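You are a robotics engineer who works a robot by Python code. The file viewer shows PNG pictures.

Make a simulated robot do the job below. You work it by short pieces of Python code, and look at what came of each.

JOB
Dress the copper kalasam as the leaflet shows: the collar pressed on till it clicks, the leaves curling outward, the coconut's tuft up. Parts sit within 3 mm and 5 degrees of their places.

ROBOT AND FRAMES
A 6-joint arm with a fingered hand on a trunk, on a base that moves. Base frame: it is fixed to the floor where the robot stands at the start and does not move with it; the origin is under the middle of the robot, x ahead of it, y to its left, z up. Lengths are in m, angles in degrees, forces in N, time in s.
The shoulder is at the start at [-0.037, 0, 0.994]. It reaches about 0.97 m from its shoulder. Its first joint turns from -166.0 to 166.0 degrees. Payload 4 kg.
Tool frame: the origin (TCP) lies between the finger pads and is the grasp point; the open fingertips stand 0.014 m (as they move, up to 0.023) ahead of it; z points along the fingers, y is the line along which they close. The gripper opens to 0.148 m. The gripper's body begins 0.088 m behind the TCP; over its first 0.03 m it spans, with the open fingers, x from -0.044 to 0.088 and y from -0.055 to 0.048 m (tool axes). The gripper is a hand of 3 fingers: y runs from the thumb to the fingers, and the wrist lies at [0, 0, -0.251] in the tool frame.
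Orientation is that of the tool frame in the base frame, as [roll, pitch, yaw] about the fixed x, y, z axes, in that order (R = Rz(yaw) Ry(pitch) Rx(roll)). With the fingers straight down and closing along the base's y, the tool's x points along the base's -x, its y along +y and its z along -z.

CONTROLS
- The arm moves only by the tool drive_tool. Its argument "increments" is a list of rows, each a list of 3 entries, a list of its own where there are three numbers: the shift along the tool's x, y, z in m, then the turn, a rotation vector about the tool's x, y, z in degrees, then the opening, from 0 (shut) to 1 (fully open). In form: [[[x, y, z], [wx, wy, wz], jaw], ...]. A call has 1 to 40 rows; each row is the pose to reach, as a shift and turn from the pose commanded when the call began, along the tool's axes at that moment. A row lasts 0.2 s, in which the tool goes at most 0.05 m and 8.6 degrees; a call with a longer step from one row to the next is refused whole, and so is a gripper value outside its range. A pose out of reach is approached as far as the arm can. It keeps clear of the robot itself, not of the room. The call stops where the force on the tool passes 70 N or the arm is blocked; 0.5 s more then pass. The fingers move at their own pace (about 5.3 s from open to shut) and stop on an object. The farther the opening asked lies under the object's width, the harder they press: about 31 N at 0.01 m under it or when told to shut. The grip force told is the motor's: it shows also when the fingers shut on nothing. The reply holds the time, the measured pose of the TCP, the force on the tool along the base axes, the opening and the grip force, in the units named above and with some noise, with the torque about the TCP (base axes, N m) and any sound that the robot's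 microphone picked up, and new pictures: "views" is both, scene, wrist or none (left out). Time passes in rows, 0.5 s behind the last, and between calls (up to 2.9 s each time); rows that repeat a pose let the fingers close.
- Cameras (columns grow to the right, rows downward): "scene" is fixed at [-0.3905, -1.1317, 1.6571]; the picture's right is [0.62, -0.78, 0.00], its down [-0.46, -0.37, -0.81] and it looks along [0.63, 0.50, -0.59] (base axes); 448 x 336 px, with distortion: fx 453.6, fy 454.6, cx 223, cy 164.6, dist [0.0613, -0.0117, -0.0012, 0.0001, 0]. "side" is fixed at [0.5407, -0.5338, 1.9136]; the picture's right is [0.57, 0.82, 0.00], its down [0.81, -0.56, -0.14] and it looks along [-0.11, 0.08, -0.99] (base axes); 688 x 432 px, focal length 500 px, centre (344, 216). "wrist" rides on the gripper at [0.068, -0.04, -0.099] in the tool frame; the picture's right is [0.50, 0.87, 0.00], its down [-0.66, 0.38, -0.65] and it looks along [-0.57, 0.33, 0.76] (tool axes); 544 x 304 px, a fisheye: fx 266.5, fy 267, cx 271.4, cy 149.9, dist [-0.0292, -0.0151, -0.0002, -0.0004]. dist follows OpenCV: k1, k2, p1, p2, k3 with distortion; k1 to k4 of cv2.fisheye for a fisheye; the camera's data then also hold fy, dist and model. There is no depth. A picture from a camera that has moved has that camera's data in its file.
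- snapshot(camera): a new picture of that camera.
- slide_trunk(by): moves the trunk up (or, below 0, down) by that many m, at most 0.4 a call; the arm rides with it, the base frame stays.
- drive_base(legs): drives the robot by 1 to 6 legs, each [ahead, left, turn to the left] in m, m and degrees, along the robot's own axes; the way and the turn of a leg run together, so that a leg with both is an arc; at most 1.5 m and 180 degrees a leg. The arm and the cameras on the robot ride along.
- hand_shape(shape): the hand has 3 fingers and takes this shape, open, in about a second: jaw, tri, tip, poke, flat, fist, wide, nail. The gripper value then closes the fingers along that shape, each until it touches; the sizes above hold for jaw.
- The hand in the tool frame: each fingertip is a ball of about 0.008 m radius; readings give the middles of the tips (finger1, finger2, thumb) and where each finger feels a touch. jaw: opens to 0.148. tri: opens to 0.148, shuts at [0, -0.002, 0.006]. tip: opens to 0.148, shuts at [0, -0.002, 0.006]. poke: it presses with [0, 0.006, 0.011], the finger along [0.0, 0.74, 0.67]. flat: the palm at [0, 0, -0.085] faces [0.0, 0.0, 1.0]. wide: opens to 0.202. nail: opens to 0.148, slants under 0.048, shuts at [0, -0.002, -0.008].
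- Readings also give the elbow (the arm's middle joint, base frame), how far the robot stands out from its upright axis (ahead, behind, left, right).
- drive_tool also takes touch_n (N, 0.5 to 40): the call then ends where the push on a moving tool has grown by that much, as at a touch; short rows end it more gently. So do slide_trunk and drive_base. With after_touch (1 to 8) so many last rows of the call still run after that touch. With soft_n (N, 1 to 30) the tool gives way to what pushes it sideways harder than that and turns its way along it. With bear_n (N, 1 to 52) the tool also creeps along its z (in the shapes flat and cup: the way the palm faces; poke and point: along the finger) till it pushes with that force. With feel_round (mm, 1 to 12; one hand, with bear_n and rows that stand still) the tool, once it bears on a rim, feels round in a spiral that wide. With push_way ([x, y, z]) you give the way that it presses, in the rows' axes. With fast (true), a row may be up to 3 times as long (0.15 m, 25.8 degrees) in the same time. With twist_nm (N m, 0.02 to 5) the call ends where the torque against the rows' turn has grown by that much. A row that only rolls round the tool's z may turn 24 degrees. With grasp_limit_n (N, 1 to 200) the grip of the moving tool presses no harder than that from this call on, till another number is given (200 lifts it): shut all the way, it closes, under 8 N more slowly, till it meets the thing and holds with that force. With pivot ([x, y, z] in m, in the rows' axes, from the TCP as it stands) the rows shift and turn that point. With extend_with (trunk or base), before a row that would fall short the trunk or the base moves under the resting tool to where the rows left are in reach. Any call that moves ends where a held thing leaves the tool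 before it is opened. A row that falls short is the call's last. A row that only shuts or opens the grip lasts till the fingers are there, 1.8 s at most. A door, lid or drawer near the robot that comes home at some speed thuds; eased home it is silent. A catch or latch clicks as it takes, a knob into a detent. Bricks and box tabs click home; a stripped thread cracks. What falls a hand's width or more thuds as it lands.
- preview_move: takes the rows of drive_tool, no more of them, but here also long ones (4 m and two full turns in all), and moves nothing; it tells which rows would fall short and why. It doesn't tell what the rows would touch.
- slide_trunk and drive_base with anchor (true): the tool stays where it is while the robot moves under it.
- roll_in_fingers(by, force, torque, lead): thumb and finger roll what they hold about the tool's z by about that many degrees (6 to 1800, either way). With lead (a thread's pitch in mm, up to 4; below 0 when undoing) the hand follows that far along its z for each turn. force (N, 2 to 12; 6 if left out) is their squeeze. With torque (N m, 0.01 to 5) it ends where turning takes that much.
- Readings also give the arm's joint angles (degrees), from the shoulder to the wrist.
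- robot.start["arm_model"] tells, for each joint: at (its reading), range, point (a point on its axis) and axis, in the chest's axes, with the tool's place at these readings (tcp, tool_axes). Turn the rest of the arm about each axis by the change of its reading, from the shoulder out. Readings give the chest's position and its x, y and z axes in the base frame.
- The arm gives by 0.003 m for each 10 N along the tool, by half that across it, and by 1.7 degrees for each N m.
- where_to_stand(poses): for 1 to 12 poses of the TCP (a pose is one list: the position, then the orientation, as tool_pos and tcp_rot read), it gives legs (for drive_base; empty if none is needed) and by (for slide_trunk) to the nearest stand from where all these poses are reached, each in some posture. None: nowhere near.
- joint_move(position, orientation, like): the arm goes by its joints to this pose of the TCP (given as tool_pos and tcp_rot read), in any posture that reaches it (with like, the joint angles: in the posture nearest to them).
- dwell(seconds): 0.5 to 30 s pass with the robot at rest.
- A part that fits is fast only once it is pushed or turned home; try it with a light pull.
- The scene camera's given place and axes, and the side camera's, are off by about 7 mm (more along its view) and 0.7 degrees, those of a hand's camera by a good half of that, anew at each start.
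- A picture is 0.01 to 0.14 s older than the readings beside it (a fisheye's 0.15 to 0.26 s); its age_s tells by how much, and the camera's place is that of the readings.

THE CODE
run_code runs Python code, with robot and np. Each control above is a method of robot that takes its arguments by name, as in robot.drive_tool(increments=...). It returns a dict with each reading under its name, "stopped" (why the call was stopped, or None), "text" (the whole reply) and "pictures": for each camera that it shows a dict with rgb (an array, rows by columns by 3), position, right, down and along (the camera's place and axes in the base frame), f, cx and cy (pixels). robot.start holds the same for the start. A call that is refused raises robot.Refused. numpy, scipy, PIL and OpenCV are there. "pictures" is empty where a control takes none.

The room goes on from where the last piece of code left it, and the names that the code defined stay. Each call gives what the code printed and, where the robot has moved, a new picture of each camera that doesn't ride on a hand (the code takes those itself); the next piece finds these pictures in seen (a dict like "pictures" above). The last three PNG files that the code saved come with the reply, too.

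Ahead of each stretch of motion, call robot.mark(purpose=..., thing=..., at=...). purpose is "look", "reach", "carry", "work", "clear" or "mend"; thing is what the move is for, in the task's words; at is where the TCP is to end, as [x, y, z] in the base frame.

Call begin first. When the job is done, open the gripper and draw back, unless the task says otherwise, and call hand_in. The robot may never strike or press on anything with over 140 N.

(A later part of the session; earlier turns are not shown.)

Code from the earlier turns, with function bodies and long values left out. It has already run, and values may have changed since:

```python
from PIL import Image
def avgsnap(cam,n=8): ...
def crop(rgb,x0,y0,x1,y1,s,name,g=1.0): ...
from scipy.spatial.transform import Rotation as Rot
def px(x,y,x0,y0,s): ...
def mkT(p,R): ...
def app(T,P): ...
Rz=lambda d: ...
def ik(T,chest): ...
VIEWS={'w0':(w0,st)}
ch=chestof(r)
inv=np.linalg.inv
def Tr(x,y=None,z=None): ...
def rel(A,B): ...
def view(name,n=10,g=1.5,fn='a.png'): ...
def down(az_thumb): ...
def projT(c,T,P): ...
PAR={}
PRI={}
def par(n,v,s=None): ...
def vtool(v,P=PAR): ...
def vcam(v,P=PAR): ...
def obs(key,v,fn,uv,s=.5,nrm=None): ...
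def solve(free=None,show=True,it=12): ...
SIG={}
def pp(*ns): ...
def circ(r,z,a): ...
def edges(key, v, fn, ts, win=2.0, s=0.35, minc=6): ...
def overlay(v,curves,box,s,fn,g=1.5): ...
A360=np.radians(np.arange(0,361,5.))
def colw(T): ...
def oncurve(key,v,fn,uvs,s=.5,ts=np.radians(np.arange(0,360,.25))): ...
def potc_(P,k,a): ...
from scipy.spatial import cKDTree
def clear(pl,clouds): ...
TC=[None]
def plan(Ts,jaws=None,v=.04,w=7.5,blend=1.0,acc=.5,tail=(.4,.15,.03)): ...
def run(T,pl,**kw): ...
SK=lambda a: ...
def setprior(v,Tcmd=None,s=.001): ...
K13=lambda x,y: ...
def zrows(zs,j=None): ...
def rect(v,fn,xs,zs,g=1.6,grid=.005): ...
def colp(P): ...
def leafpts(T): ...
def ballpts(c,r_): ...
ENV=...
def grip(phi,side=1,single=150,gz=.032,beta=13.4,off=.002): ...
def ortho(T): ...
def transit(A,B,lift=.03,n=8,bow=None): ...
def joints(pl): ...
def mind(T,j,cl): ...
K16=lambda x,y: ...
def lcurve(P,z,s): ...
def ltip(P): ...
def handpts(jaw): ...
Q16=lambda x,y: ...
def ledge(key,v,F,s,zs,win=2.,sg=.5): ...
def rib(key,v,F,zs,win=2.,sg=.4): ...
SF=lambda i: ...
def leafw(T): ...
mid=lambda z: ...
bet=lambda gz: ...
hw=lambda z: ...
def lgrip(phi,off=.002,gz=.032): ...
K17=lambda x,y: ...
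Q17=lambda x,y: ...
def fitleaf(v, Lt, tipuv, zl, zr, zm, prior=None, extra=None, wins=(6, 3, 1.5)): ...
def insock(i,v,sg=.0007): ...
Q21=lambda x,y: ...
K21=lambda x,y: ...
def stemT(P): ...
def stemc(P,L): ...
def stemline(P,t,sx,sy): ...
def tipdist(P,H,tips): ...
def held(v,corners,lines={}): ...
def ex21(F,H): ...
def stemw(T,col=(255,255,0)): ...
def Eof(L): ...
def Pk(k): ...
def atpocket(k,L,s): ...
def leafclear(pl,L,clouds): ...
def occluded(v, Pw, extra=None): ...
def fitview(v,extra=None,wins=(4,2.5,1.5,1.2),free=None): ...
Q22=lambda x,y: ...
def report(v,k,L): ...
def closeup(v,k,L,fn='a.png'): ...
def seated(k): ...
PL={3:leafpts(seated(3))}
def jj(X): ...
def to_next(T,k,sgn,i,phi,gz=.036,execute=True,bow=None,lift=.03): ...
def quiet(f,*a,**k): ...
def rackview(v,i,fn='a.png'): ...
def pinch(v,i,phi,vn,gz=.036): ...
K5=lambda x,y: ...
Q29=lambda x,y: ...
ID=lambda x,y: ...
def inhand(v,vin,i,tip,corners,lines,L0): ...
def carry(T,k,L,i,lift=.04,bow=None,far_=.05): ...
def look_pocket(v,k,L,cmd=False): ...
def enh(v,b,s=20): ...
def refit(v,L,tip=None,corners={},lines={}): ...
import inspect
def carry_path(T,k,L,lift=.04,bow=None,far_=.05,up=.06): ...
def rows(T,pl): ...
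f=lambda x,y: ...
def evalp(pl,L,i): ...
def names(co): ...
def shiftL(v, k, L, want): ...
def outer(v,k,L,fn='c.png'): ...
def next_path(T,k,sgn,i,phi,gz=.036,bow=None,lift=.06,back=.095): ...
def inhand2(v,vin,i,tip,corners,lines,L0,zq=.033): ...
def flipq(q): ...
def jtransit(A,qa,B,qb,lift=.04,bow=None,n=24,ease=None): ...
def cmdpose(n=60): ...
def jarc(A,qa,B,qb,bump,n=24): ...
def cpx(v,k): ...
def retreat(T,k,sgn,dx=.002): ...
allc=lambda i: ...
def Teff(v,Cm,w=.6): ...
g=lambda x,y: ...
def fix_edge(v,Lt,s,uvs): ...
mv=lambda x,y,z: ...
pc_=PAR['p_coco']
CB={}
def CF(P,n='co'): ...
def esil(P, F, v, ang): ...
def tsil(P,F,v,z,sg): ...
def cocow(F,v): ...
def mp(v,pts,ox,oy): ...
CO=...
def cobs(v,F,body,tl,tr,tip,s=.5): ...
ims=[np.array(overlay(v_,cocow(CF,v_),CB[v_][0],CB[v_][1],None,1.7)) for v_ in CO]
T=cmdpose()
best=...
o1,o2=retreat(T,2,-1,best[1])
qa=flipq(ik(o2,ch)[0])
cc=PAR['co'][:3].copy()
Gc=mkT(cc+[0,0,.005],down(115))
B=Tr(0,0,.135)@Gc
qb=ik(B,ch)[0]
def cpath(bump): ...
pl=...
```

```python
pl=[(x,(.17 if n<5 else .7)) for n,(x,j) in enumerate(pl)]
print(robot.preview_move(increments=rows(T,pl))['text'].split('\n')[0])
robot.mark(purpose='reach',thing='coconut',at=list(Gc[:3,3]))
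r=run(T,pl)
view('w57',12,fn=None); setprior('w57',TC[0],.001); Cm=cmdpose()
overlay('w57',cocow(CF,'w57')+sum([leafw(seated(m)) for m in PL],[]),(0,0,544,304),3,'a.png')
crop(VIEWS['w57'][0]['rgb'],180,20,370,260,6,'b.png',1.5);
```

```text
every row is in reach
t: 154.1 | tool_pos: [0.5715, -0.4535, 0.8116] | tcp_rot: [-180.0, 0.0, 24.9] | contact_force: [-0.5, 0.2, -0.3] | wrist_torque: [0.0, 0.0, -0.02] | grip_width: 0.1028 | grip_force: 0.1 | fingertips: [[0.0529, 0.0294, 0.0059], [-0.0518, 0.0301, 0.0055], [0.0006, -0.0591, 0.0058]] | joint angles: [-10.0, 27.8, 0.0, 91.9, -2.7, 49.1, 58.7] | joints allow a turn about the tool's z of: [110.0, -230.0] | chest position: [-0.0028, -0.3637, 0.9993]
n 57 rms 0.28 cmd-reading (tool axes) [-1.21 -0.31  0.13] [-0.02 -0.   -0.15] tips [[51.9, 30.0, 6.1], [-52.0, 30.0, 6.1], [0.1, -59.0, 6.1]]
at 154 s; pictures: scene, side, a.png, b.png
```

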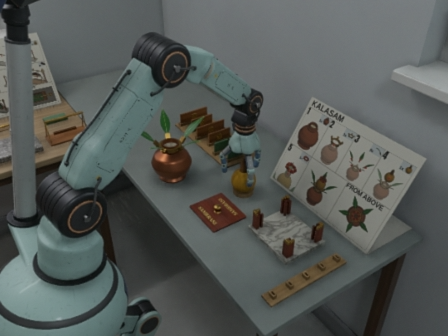

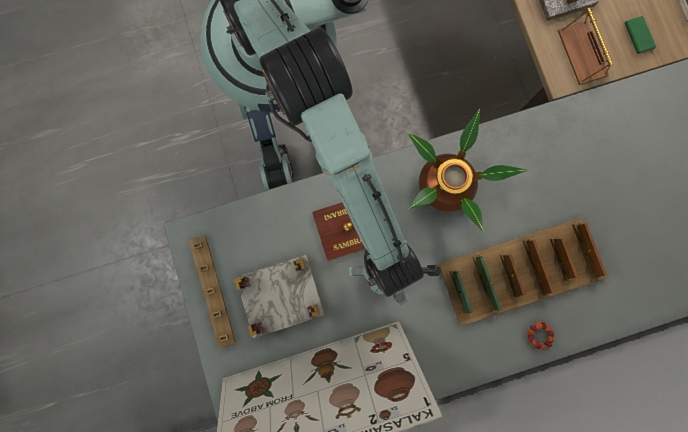

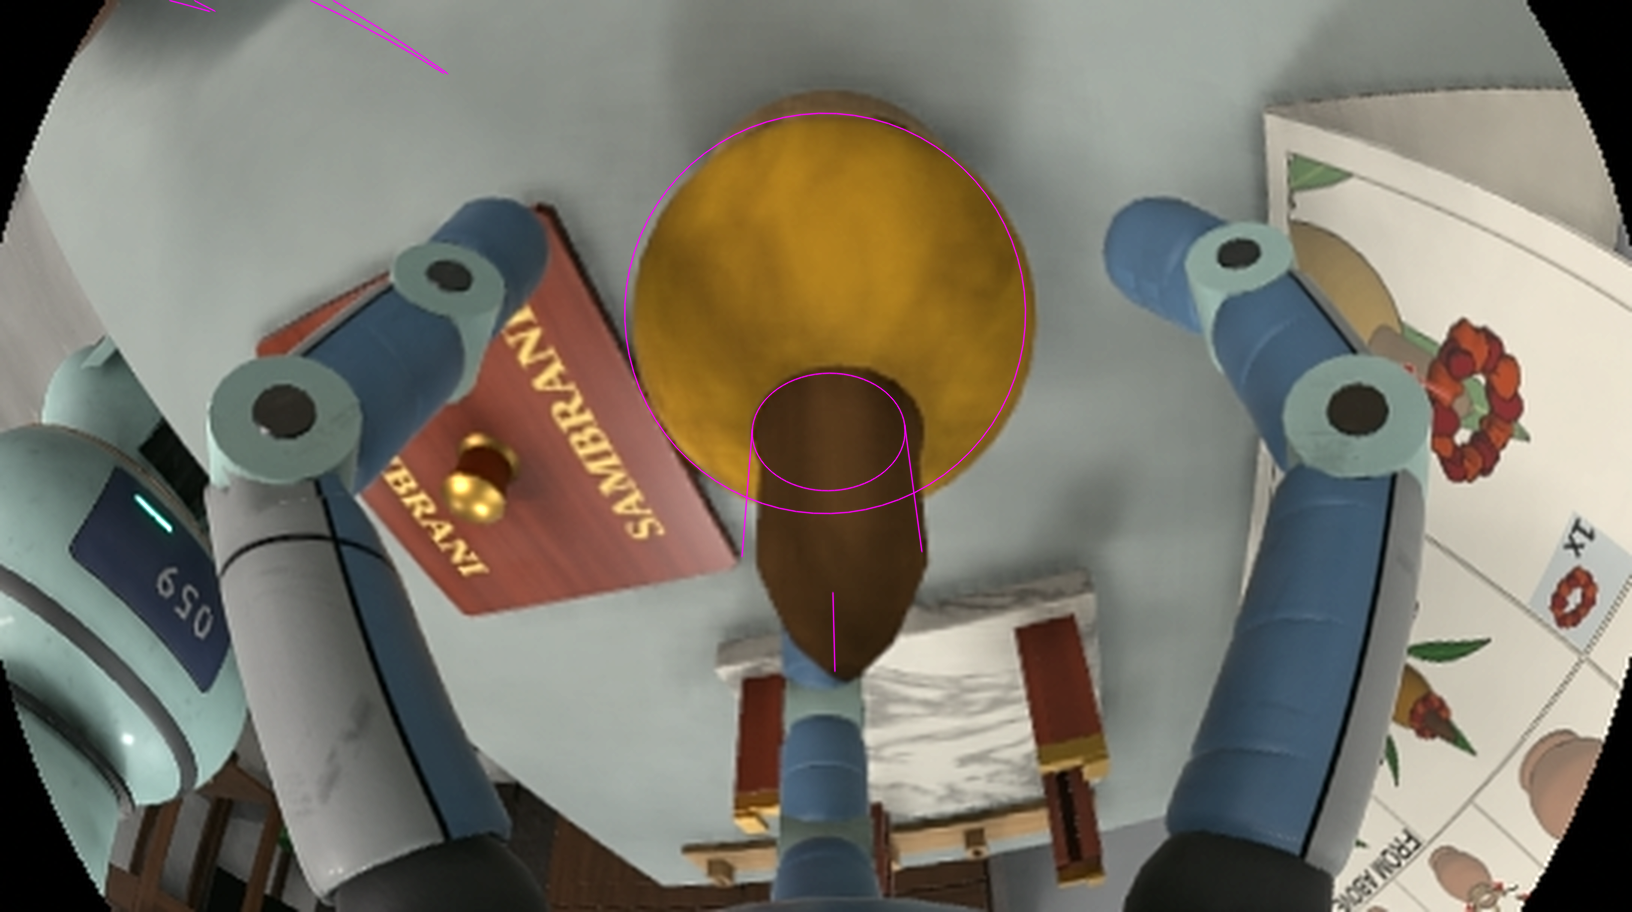

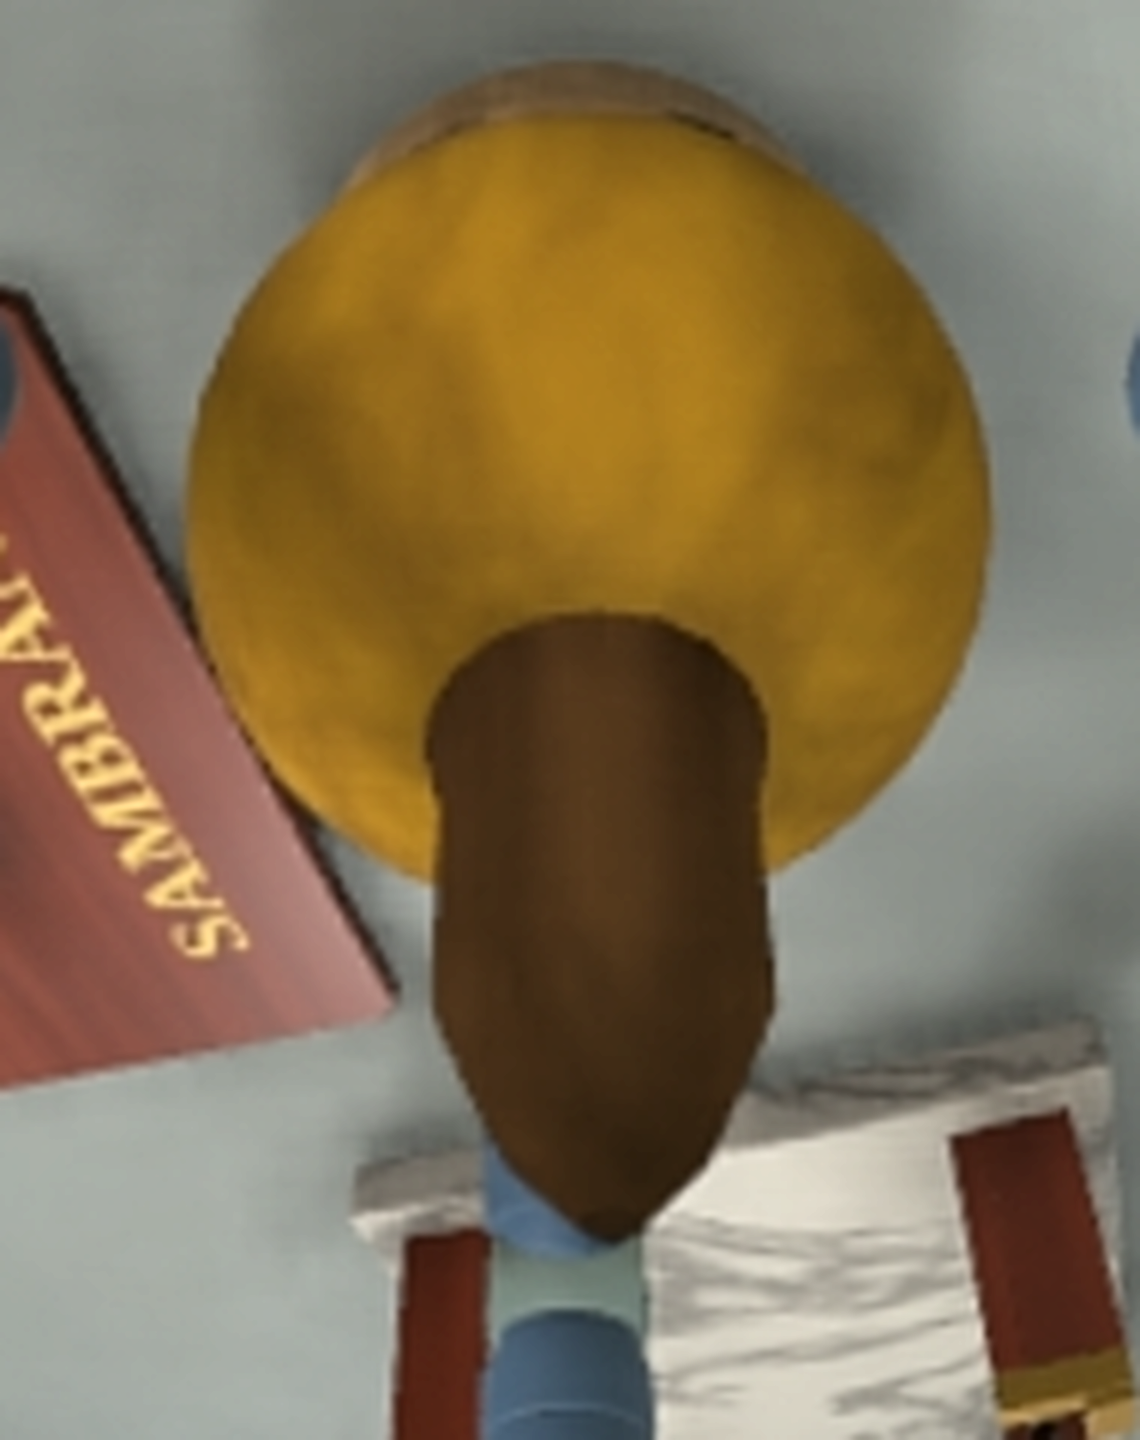

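```python
par('ct',[.0135,.0375],[.002,.003])
def cfit(v,F,free,tip=None,wins=(5,2.5,1.5),tuft=True,body=None):
    for win in wins:
        a_=np.radians(np.r_[np.arange(36,140,6),np.arange(222,325,6)] if body is None else body); a_=a_[~occluded(v,esil(PAR,F,v,a_))]
        n1=edges('cb',v,(lambda P,a:esil(P,F,v,a)),a_,win,.5)
        c_=app(inv(F(PAR)),vcam(v)[:3,3]); az_=np.arctan2(c_[1],c_[0])
        n2=edges('cbase',v,(lambda P,a:app(F(P),circ(P['ct'][0],P['ct'][1],a))),az_+np.radians(np.arange(-80,81,10)),win,.4)
        if tip is not None: obs('ctp',v,(lambda P:app(F(P),np.array([[0,0,P['cs'][3]]]))),[tip],.5)
        solve(free,show=win==wins[-1])
    print(n1,n2)
cfit('w57',CF,['co','cs','ct','d_w57'],px(614,1240,180,20,6)); pp('co'); pp('cs'); pp('ct'); pp('d_w57')
overlay('w57',cocow(CF,'w57')+[app(CF(PAR),circ(*PAR['ct'],A360))],(180,20,370,260),5,'b.png')
T=Teff('w57',Cm,.6); print(rel(T,CF(PAR)))
Gc=mkT(PAR['co'][:3]+[0,0,.0055],down(115)); print(Gc[:3,3],PAR['co'][2]+PAR['cs'][3])
```

```text
rms 0.85 bad {}
36 17
co [ 0.5702 -0.4539  0.7771  0.0065 -0.0004] +- [0.0002 0.0003 0.0007 0.0052 0.0035]
cs [0.0395 0.039  0.0123 0.082 ] +- [0.0002 0.0008 0.0002 0.0006]
ct [0.0139 0.036 ] +- [0.0001 0.0006]
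d_w57 [ 0.001  -0.0017  0.0008  0.0001  0.0001  0.    ] +- [0.0004 0.0003 0.0005 0.0019 0.002  0.002 ]
(array([0.0012, 0.0017, 0.0333]), array([-175.4418,  -38.5685,    0.2584]))
[ 0.5702 -0.4539  0.7826] 0.8591186547156127
at 154 s; pictures: b.png
```

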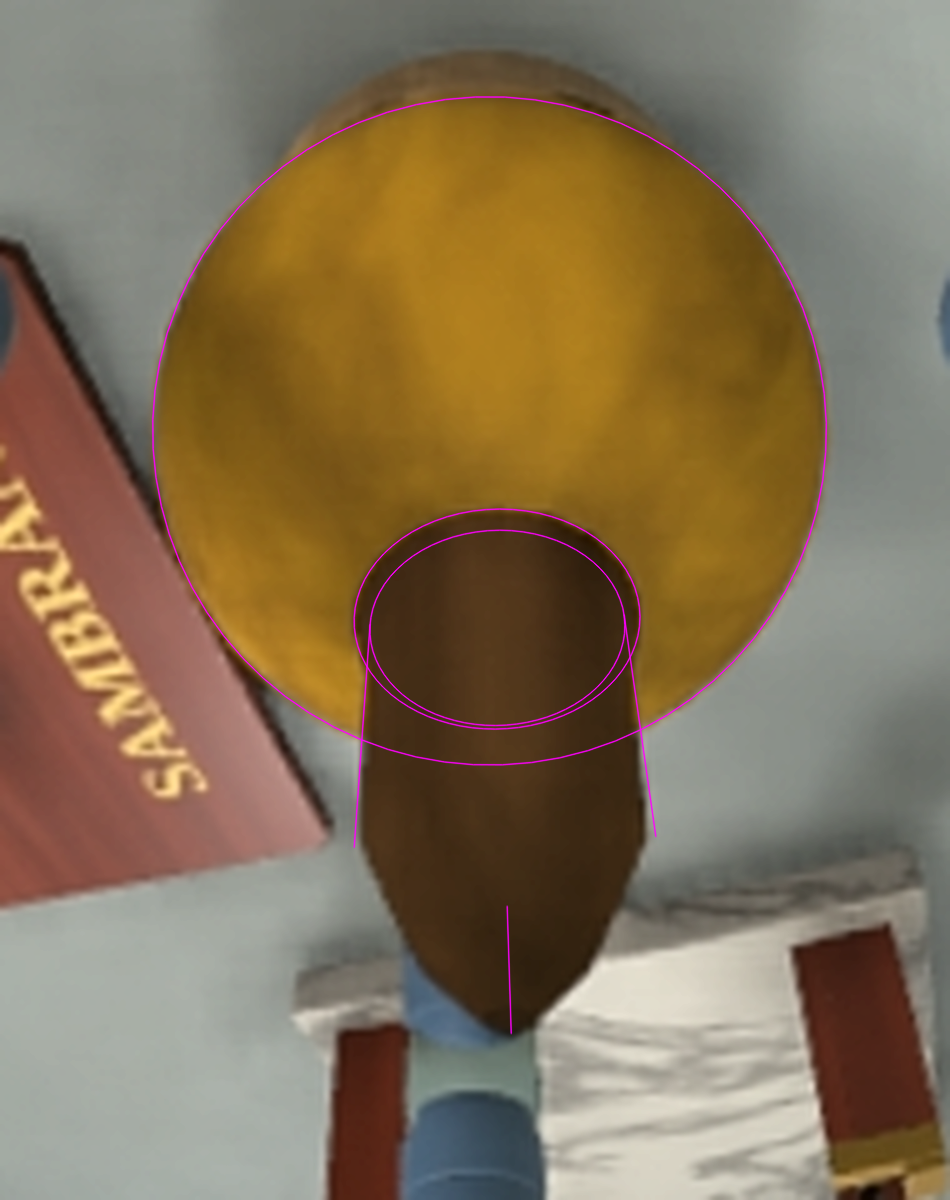

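```python
Gc=mkT(PAR['co'][:3]+[0,0,.004],down(115))
robot.mark(purpose='reach',thing='coconut',at=list(Gc[:3,3]))
pl=plan([T,Tr(0,0,.012)@Gc,Gc],[.7]*3,v=.012,tail=(.4,.1))
r=run(T,pl+[(Gc,0.),(Gc,0.)],grasp_limit_n=15)
view('w58',12,fn=None); setprior('w58',TC[0],.001)
overlay('w58',cocow(CF,'w58')+[app(CF(PAR),circ(*PAR['ct'],A360))],(100,0,444,304),4,'b.png');
```

```text
t: 157.3 | tool_pos: [0.573, -0.4544, 0.7822] | tcp_rot: [-180.0, 0.0, 24.9] | contact_force: [0.3, 0.7, -0.3] | mean force: [0.25, -0.39, 0.34] | wrist_torque: [0.02, -0.01, 0.0] | grip_width: 0.074 | grip_force: 15.1 | fingertips: [[0.0388, 0.0219, 0.0064], [-0.0389, 0.0223, 0.0065], [0.0001, -0.0452, 0.0054]] | touch: [[0.0347, 0.0197, 0.0059], [-0.0353, 0.0201, 0.006], [-0.0005, -0.0394, 0.006]] | joint angles: [-9.8, 30.7, 0.0, 92.3, -2.7, 45.8, 58.7] | joints allow a turn about the tool's z of: [110.0, -230.0] | chest position: [-0.0027, -0.3637, 0.9993]
at 157 s; pictures: scene, side, b.png
```

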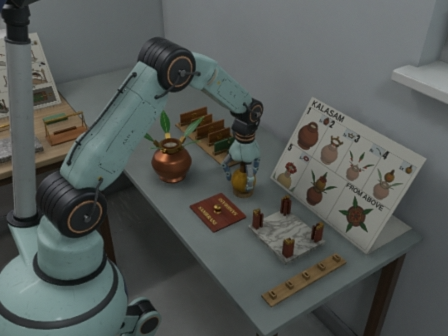

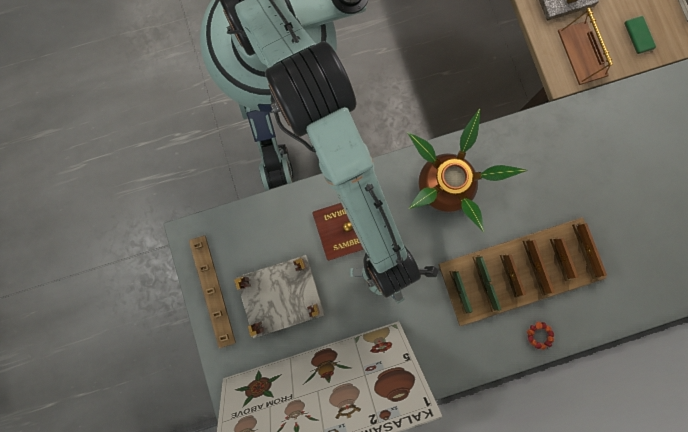

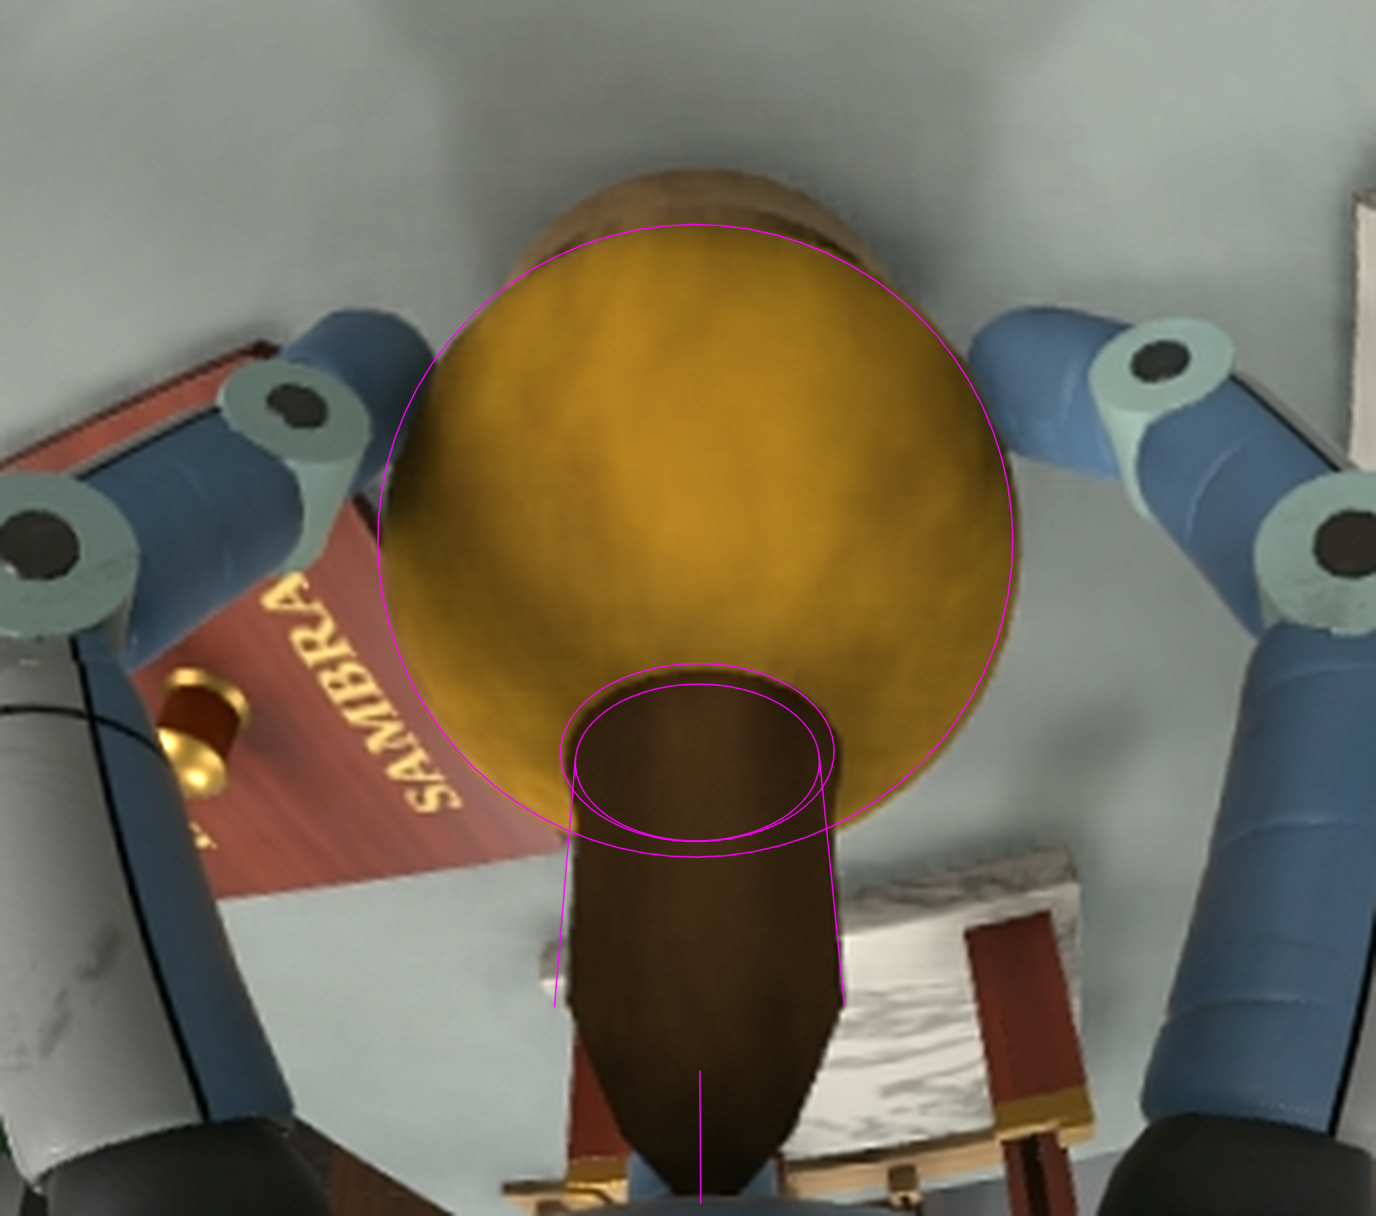

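```python
T=TC[0]; pot=PAR['pot'][:3].copy(); pot[:2]=(pot[:2]+colp(PAR)[:2,3])/2
robot.mark(purpose='carry',thing='coconut',at=[pot[0],pot[1],.895])
r=run(T,plan([T,Tr(0,0,.04)@T],v=.016,acc=.35))
view('w59',12,fn=None); setprior('w59',TC[0],.001)
VIEWS['c59']=(avgsnap('scene',14),None)
def heldC(v,H0):
    n='h_'+v; par(n,np.zeros(5),[.001,.001,.002,.03,.03]); H=lambda P:H0@CF(P,n); return H,(lambda P:vtool(v,P)@H(P)),n
H0=mkT([0,0,.004],down(115).T)
for v_ in('w58','w59'):
    H_,F_,n_=heldC(v_,H0); cfit(v_,F_,[n_]); print(PAR[n_][:3],np.degrees(PAR[n_][3:]),np.degrees(SIG[n_][3:]))
H59=H_(PAR)
overlay('w59',cocow(F_,'w59')+[app(F_(PAR),circ(*PAR['ct'],A360))],(100,0,444,304),3,'b.png')
overlay('c59',cocow(F_,'c59'),(215,135,275,205),14,'a.png');
```

```text
t: 159.2 | tool_pos: [0.5724, -0.4545, 0.8229] | tcp_rot: [-179.9, 0.0, 25.1] | contact_force: [-0.3, -0.1, -1.6] | wrist_torque: [-0.01, 0.03, -0.02] | grip_width: 0.074 | grip_force: 14.8 | fingertips: [[0.0388, 0.0219, 0.0064], [-0.0389, 0.0223, 0.0065], [0.0001, -0.0452, 0.0054]] | touch: [[0.0349, 0.02, 0.006], [-0.035, 0.0203, 0.0066], [0.0, -0.0401, 0.0064]] | joint angles: [-9.9, 27.0, 0.0, 91.2, -2.6, 50.5, 58.1] | joints allow a turn about the tool's z of: [110.0, -230.0] | chest position: [-0.0027, -0.3636, 0.9993]
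rms 0.54 bad {}
29 17
[-0.0002  0.0003  0.0002] [ 0.3583 -0.4072] [0.1561 0.132 ]
rms 0.5 bad {}
27 17
[ 0.0001 -0.      0.0003] [ 0.5215 -0.413 ] [0.1667 0.1356]
at 159 s; pictures: scene, side, b.png, a.png
```

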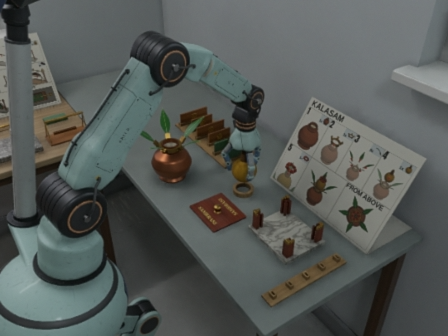

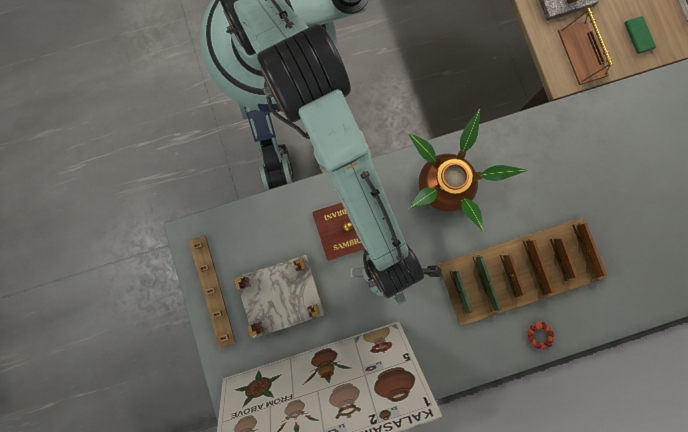

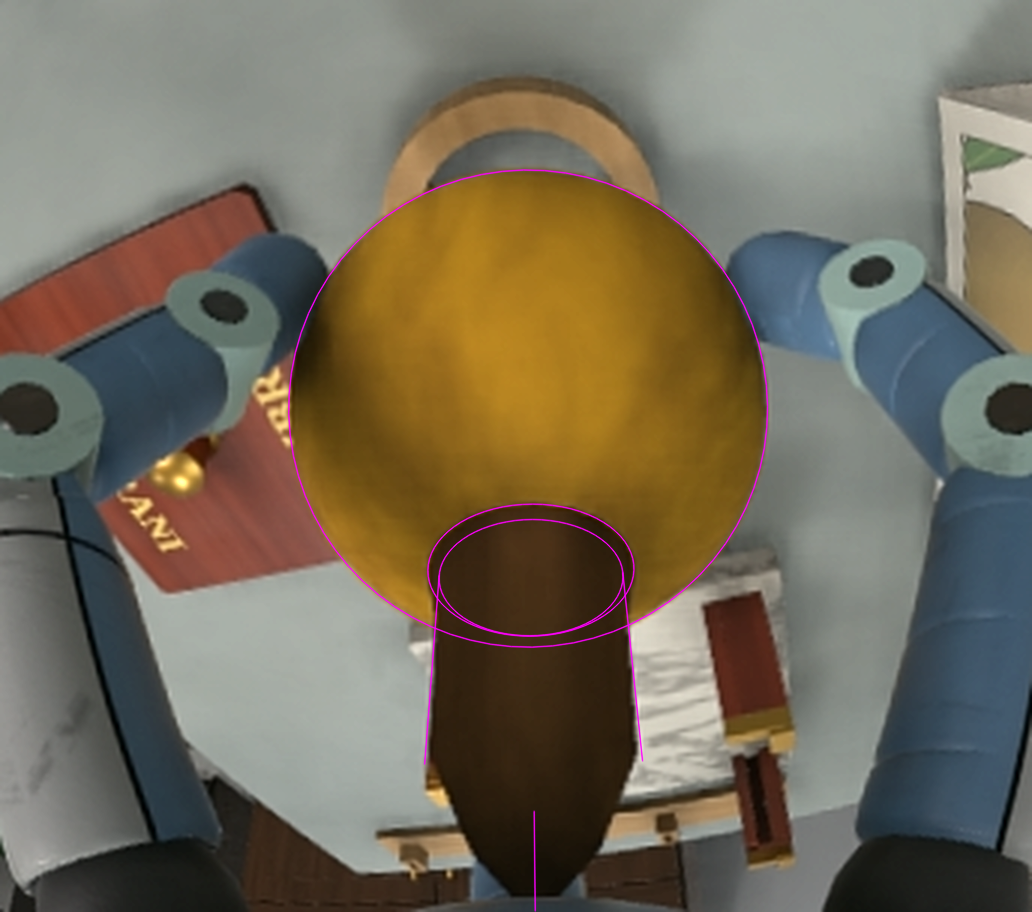

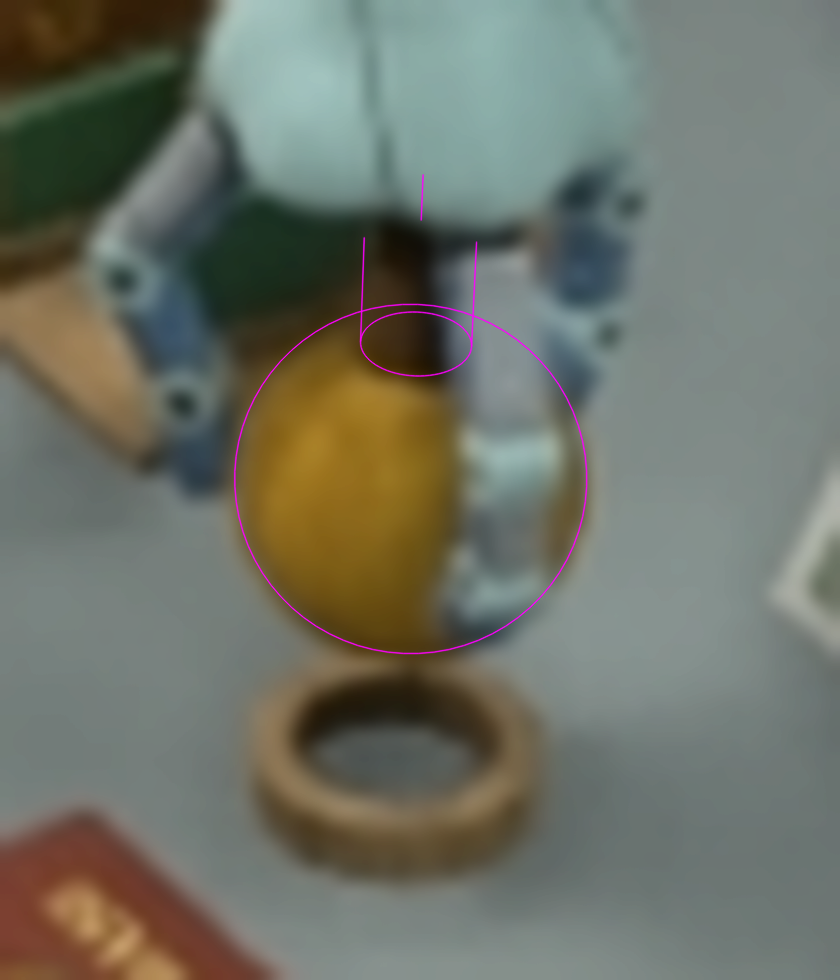

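```python
T=cmdpose()
Cg=mkT([pot[0],pot[1],.8912],np.eye(3)); Gs=Cg@inv(H59)
p0=T[:3,3]; d_=Gs[:3,3]-p0; d_[2]=0
W=[T,mkT(p0+[0,0,.10]+.04*d_,T[:3,:3]),mkT(p0*[1,1,0]+[0,0,1.0]+.3*d_,Gs[:3,:3]),mkT(p0*[1,1,0]+[0,0,1.025]+.62*d_,Gs[:3,:3]),mkT(p0*[1,1,0]+[0,0,1.0]+.93*d_,Gs[:3,:3]),Tr(0,0,.065)@Gs,Tr(0,0,.02)@Gs]
pl=plan(W,v=.03,acc=.4,tail=(.45,.18,.05,.01)); joints(pl)
LV=np.concatenate(list(PL.values())); clear(pl+[(Gs,.5),(Gs,.62)],{'placed':LV}); 
clear([(x,.5) for x,_ in pl],{'placed':LV})
cl_=[int(1e3*(cKDTree(LV).query((x@H59)[:3,3])[0]-.04)) for x,_ in pl]; print('coco-leaves',cl_, LV[:,2].max())
ok=robot.preview_move(increments=rows(T,pl))['text'].split('\n')[0]; print(ok)
if min(cl_)>25 and ok.startswith('every'):
    robot.mark(purpose='carry',thing='coconut',at=list(Gs[:3,3]))
    r=run(T,pl)
    view('w60',12,fn=None); setprior('w60',TC[0],.0012); Cm=cmdpose()
    F_=lambda P:vtool('w60',P)@H59
    overlay('w60',cocow(F_,'w60')+sum([leafw(seated(m)) for m in PL],[])+colw(colp(PAR))+[potc_(PAR,'ri',A360)],(0,0,544,304),3,'a.png')
```

```text
n 56 rms 0.28 cmd-reading (tool axes) [-0.46  0.11  0.82] [-0.09  0.08 -0.12] tips [[39.0, 22.0, 5.9], [-39.1, 23.0, 5.9], [0.0, -45.0, 5.9]]
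rows 20 min [-41.   9.   0.  85.  -9.  51.  58.] max [-10.  26.   0.  99.  -2.  74.  92.] step [4. 2. 0. 3. 1. 4. 4.] reach 0.582
placed [87, 82, 76, 77, 80, 82, 83, 84, 85, 90, 97, 99, 103, 101, 85, 64, 54, 50, 49, 49, 14, 8]
placed [75, 65, 59, 64, 64, 57, 60, 72, 84, 88, 89, 88, 90, 84, 66, 44, 34, 30, 29, 28]
coco-leaves [123, 111, 97, 87, 76, 64, 58, 58, 57, 62, 69, 72, 76, 74, 61, 43, 34, 31, 30, 30] 0.9192942299875795
every row is in reach
t: 163.2 | tool_pos: [0.49, -0.2134, 0.9143] | tcp_rot: [179.7, 0.5, 25.3] | contact_force: [-0.4, 0.8, -1.7] | wrist_torque: [-0.02, -0.01, -0.02] | grip_width: 0.0738 | grip_force: 15.3 | fingertips: [[0.0395, 0.0232, 0.0059], [-0.0389, 0.0223, 0.0065], [0.0003, -0.0438, 0.0056]] | touch: [[0.0352, 0.0203, 0.0061], [-0.0361, 0.0214, 0.0062], [0.0002, -0.0402, 0.005]] | joint angles: [-40.2, 14.4, 0.0, 99.8, -9.1, 57.7, 91.4] | joints allow a turn about the tool's z of: [80.0, -260.0] | chest position: [-0.0026, -0.3636, 0.9993]
n 59 rms 0.27 cmd-reading (tool axes) [ 1.08  0.2  -0.59] [-0.01 -0.12  0.31] tips [[39.0, 23.0, 6.0], [-38.9, 23.0, 6.0], [0.0, -44.0, 4.9]]
at 163 s; pictures: scene, side, a.png
```

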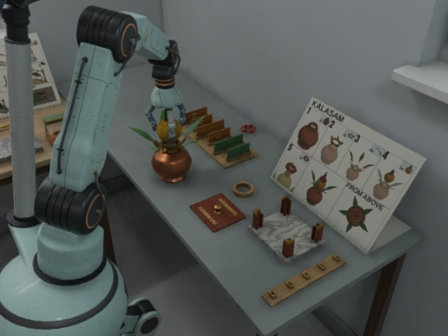

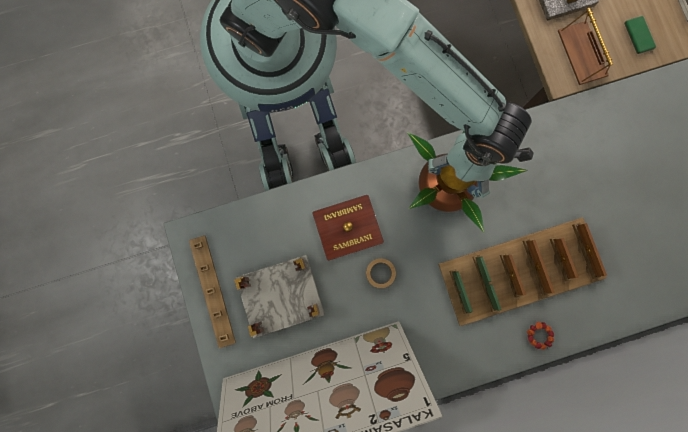

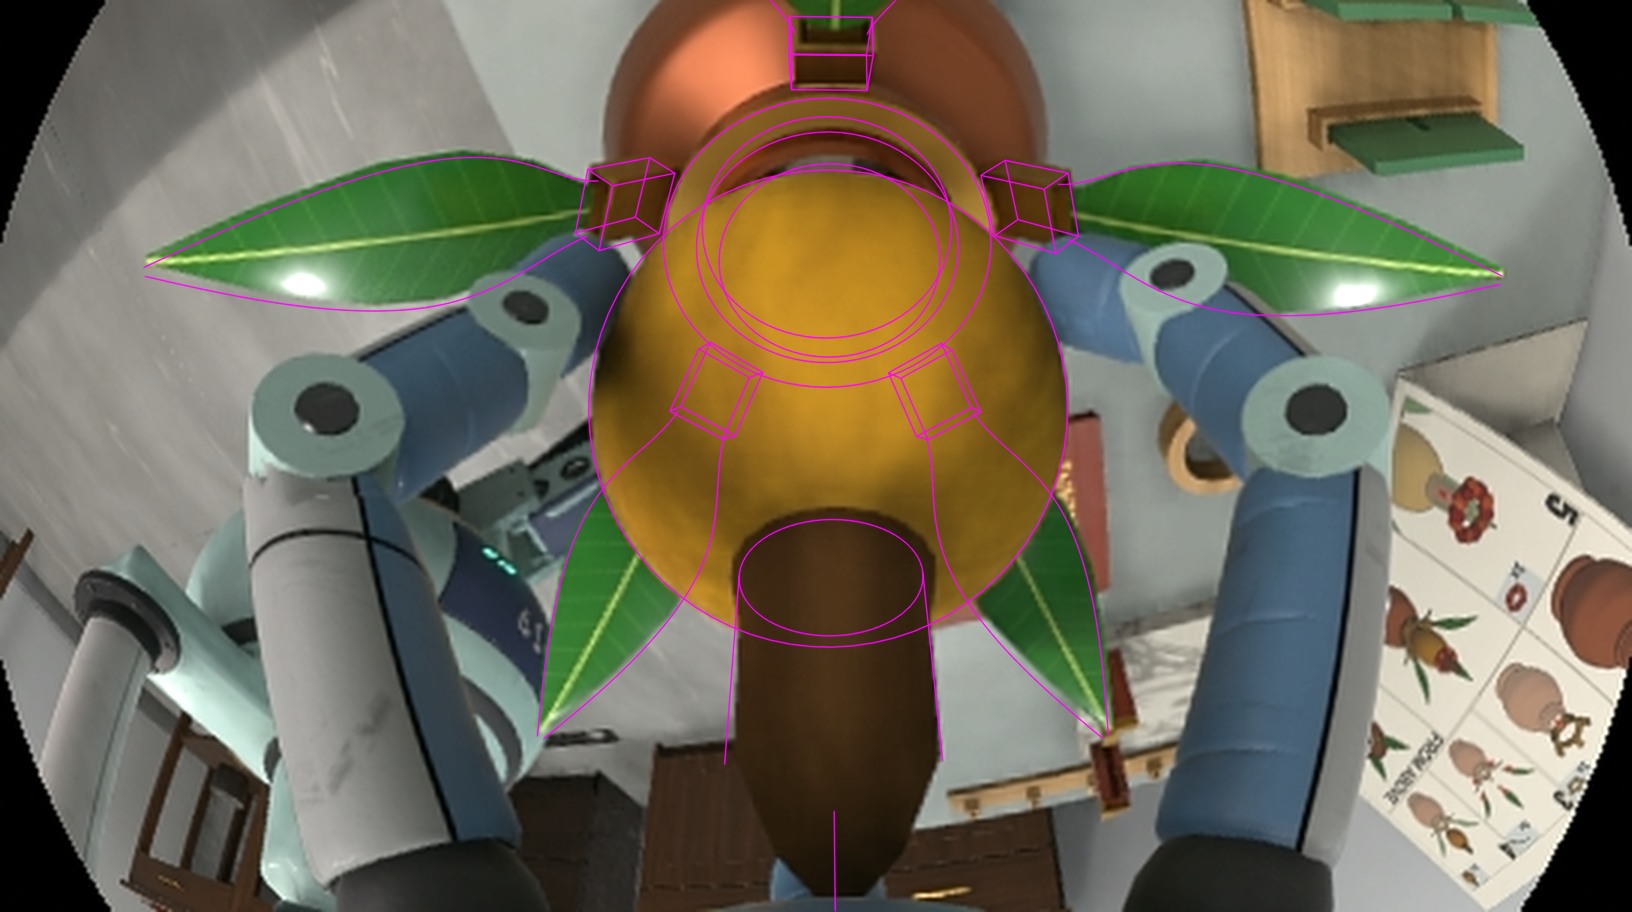

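```python
def cococloud(M):
    rg=np.random.default_rng(0); q=rg.normal(size=(1500,3)); q=q/np.linalg.norm(q,axis=1)[:,None]*.038
    return app(M,np.concatenate([q]+[circ(.011,z,A360[::12]) for z in np.arange(.035,.08,.003)]))
def fitpot(v,extra,wins=(3,2,1.5)):
    PRI['d_'+v][1][3:]=.003
    c_=app(inv(colp(PAR)),vcam(v)[:3,3]); az_=np.arctan2(c_[1],c_[0])+PAR['colp'][3]
    fitview(v,extra,wins)
    a_=az_+np.radians(np.arange(-70,71,10)); a_=a_[~occluded(v,potc_(PAR,'ri',a_),extra)]
    if len(a_): print('rim pts',edges('pri',v,(lambda P,a:potc_(P,'ri',a)),a_,1.5,.4)); solve(['d_'+v]); pp('d_'+v)
fitpot('w60',np.concatenate([cococloud(vtool('w60')@H59),LV]))
H_,F_,n_=heldC('w60',H0); cfit('w60',F_,[n_],wins=(2,1.5),body=np.r_[np.arange(36,110,6),np.arange(252,325,6),np.arange(150,211,6)]); print(PAR[n_][:3],np.degrees(PAR[n_][3:])); H60=H_(PAR)
print('now',rel(Cg,vtool('w60')@H60),'settled',rel(Cg,Teff('w60',Cm,1)@H60))
overlay('w60',cocow(F_,'w60')+sum([leafw(seated(m)) for m in PL],[])+colw(colp(PAR))+[potc_(PAR,'ri',A360)],(170,0,380,110),7,'a.png');
```

```text
rms 0.55 bad {}
d_w60 [-0.0006  0.0005 -0.0013 -0.0003  0.0004 -0.002 ] +- [0.0002 0.0002 0.0006 0.0028 0.0029 0.0015]
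rms 0.51 bad {}
33 17
[ 0.0002 -0.0003  0.0005] [ 0.8854 -0.3603]
now (array([-0.0016, -0.0001,  0.0206]), array([ 0.3971, -0.1048,  0.3462])) settled (array([-0.0006,  0.0002,  0.0212]), array([ 0.3971, -0.1048,  0.3462]))
at 163 s; pictures: a.png
```

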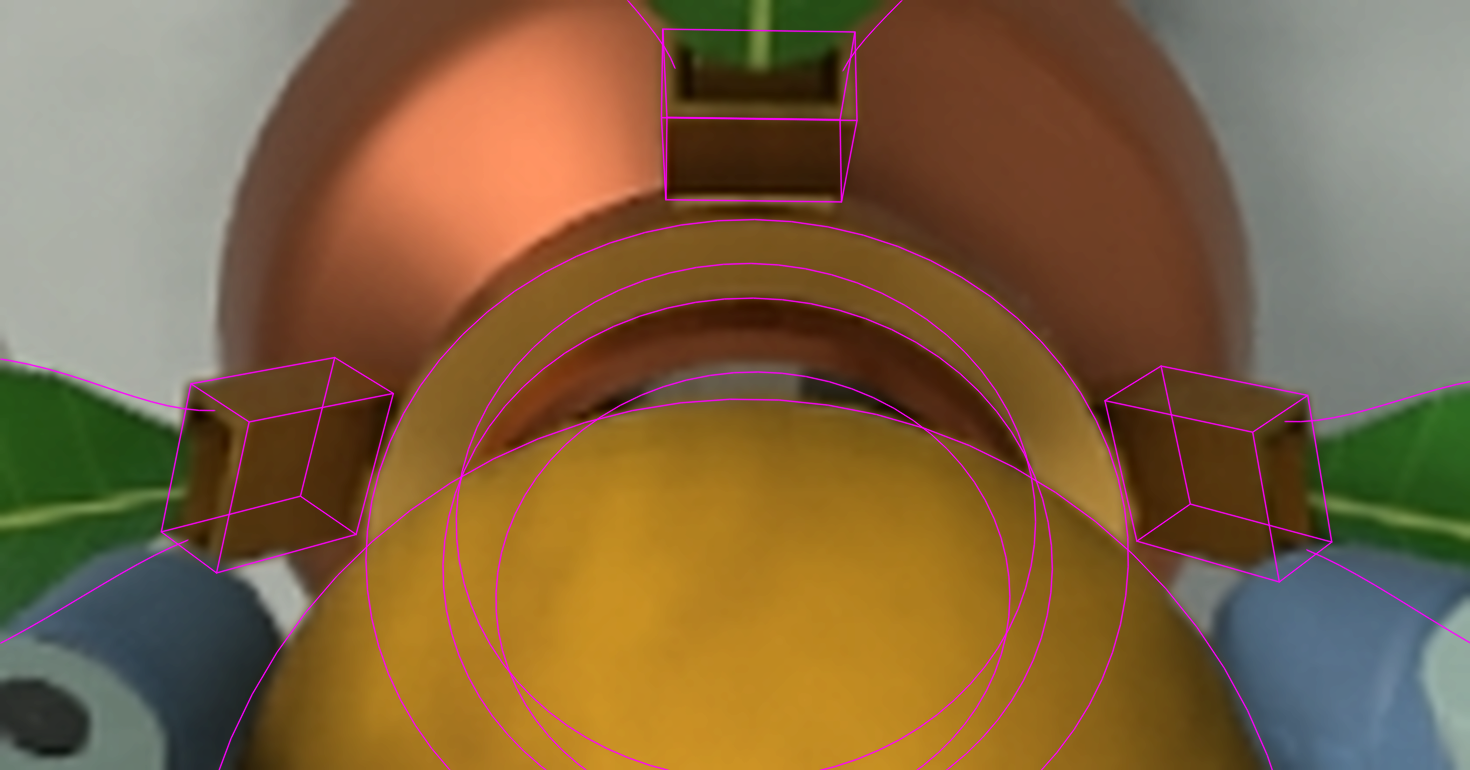

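```python
T=Teff('w60',Cm,.9); Gs=Cg@mkT([0,0,0],Rz(.35))@inv(H60)
robot.mark(purpose='carry',thing='coconut',at=list(Gs[:3,3]))
pl=[(Tr(0,0,z)@Gs,0.) for z in (.018,.013,.0085,.005,.003,.0015,0,-.0015,-.003,-.0045,-.006)]
r=run(T,pl,touch_n=3)
view('w61',12,fn=None); setprior('w61',None,.0012)
fitpot('w61',np.concatenate([cococloud(vtool('w61')@H60),LV]))
H_,F_,n_=heldC('w61',H0); cfit('w61',F_,[n_],wins=(2,1.5),body=np.r_[np.arange(36,110,6),np.arange(252,325,6),np.arange(150,211,6)]); print(PAR[n_][:3],np.degrees(PAR[n_][3:])); H61=H_(PAR)
print('now',rel(Cg,vtool('w61')@H61))
overlay('w61',cocow(F_,'w61')+sum([leafw(seated(m)) for m in PL],[])+colw(colp(PAR)),(100,0,444,304),4,'a.png');
```

```text
t: 164.9 | tool_pos: [0.4917, -0.2135, 0.8974] | tcp_rot: [179.6, 0.9, 24.8] | contact_force: [-0.5, 0.4, -1.3] | wrist_torque: [-0.01, 0.03, -0.02] | grip_width: 0.0738 | grip_force: 15.2 | fingertips: [[0.0395, 0.0232, 0.0059], [-0.0389, 0.0223, 0.0065], [0.0003, -0.0438, 0.0056]] | touch: [[0.035, 0.0208, 0.0066], [-0.0345, 0.021, 0.0057], [-0.0002, -0.0391, 0.0047]] | joint angles: [-40.0, 16.0, 0.0, 100.3, -9.4, 56.2, 92.1] | joints allow a turn about the tool's z of: [80.0, -260.0] | chest position: [-0.0027, -0.3636, 0.9993] | stopped in row 6: the force on the tool changed by as much as was asked; the commanded pose now lies on the row's line, as far along as the tool got
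STOPPED stopped in row 6: the force on the tool changed by as much as was asked; the commanded pose now lies on the row's line, as far along as the tool got
rms 0.57 bad {}
d_w61 [-0.0006 -0.0001  0.0006  0.0006 -0.0009 -0.0006] +- [0.0002 0.0002 0.0007 0.0029 0.0029 0.0017]
rms 0.51 bad {}
32 17
[ 0.0002 -0.0002  0.0004] [ 0.9058 -0.4103]
now (array([-0.0005, -0.0003,  0.0023]), array([ 0.0759,  0.3293, -0.1801]))
at 165 s; pictures: scene, side, a.png
```

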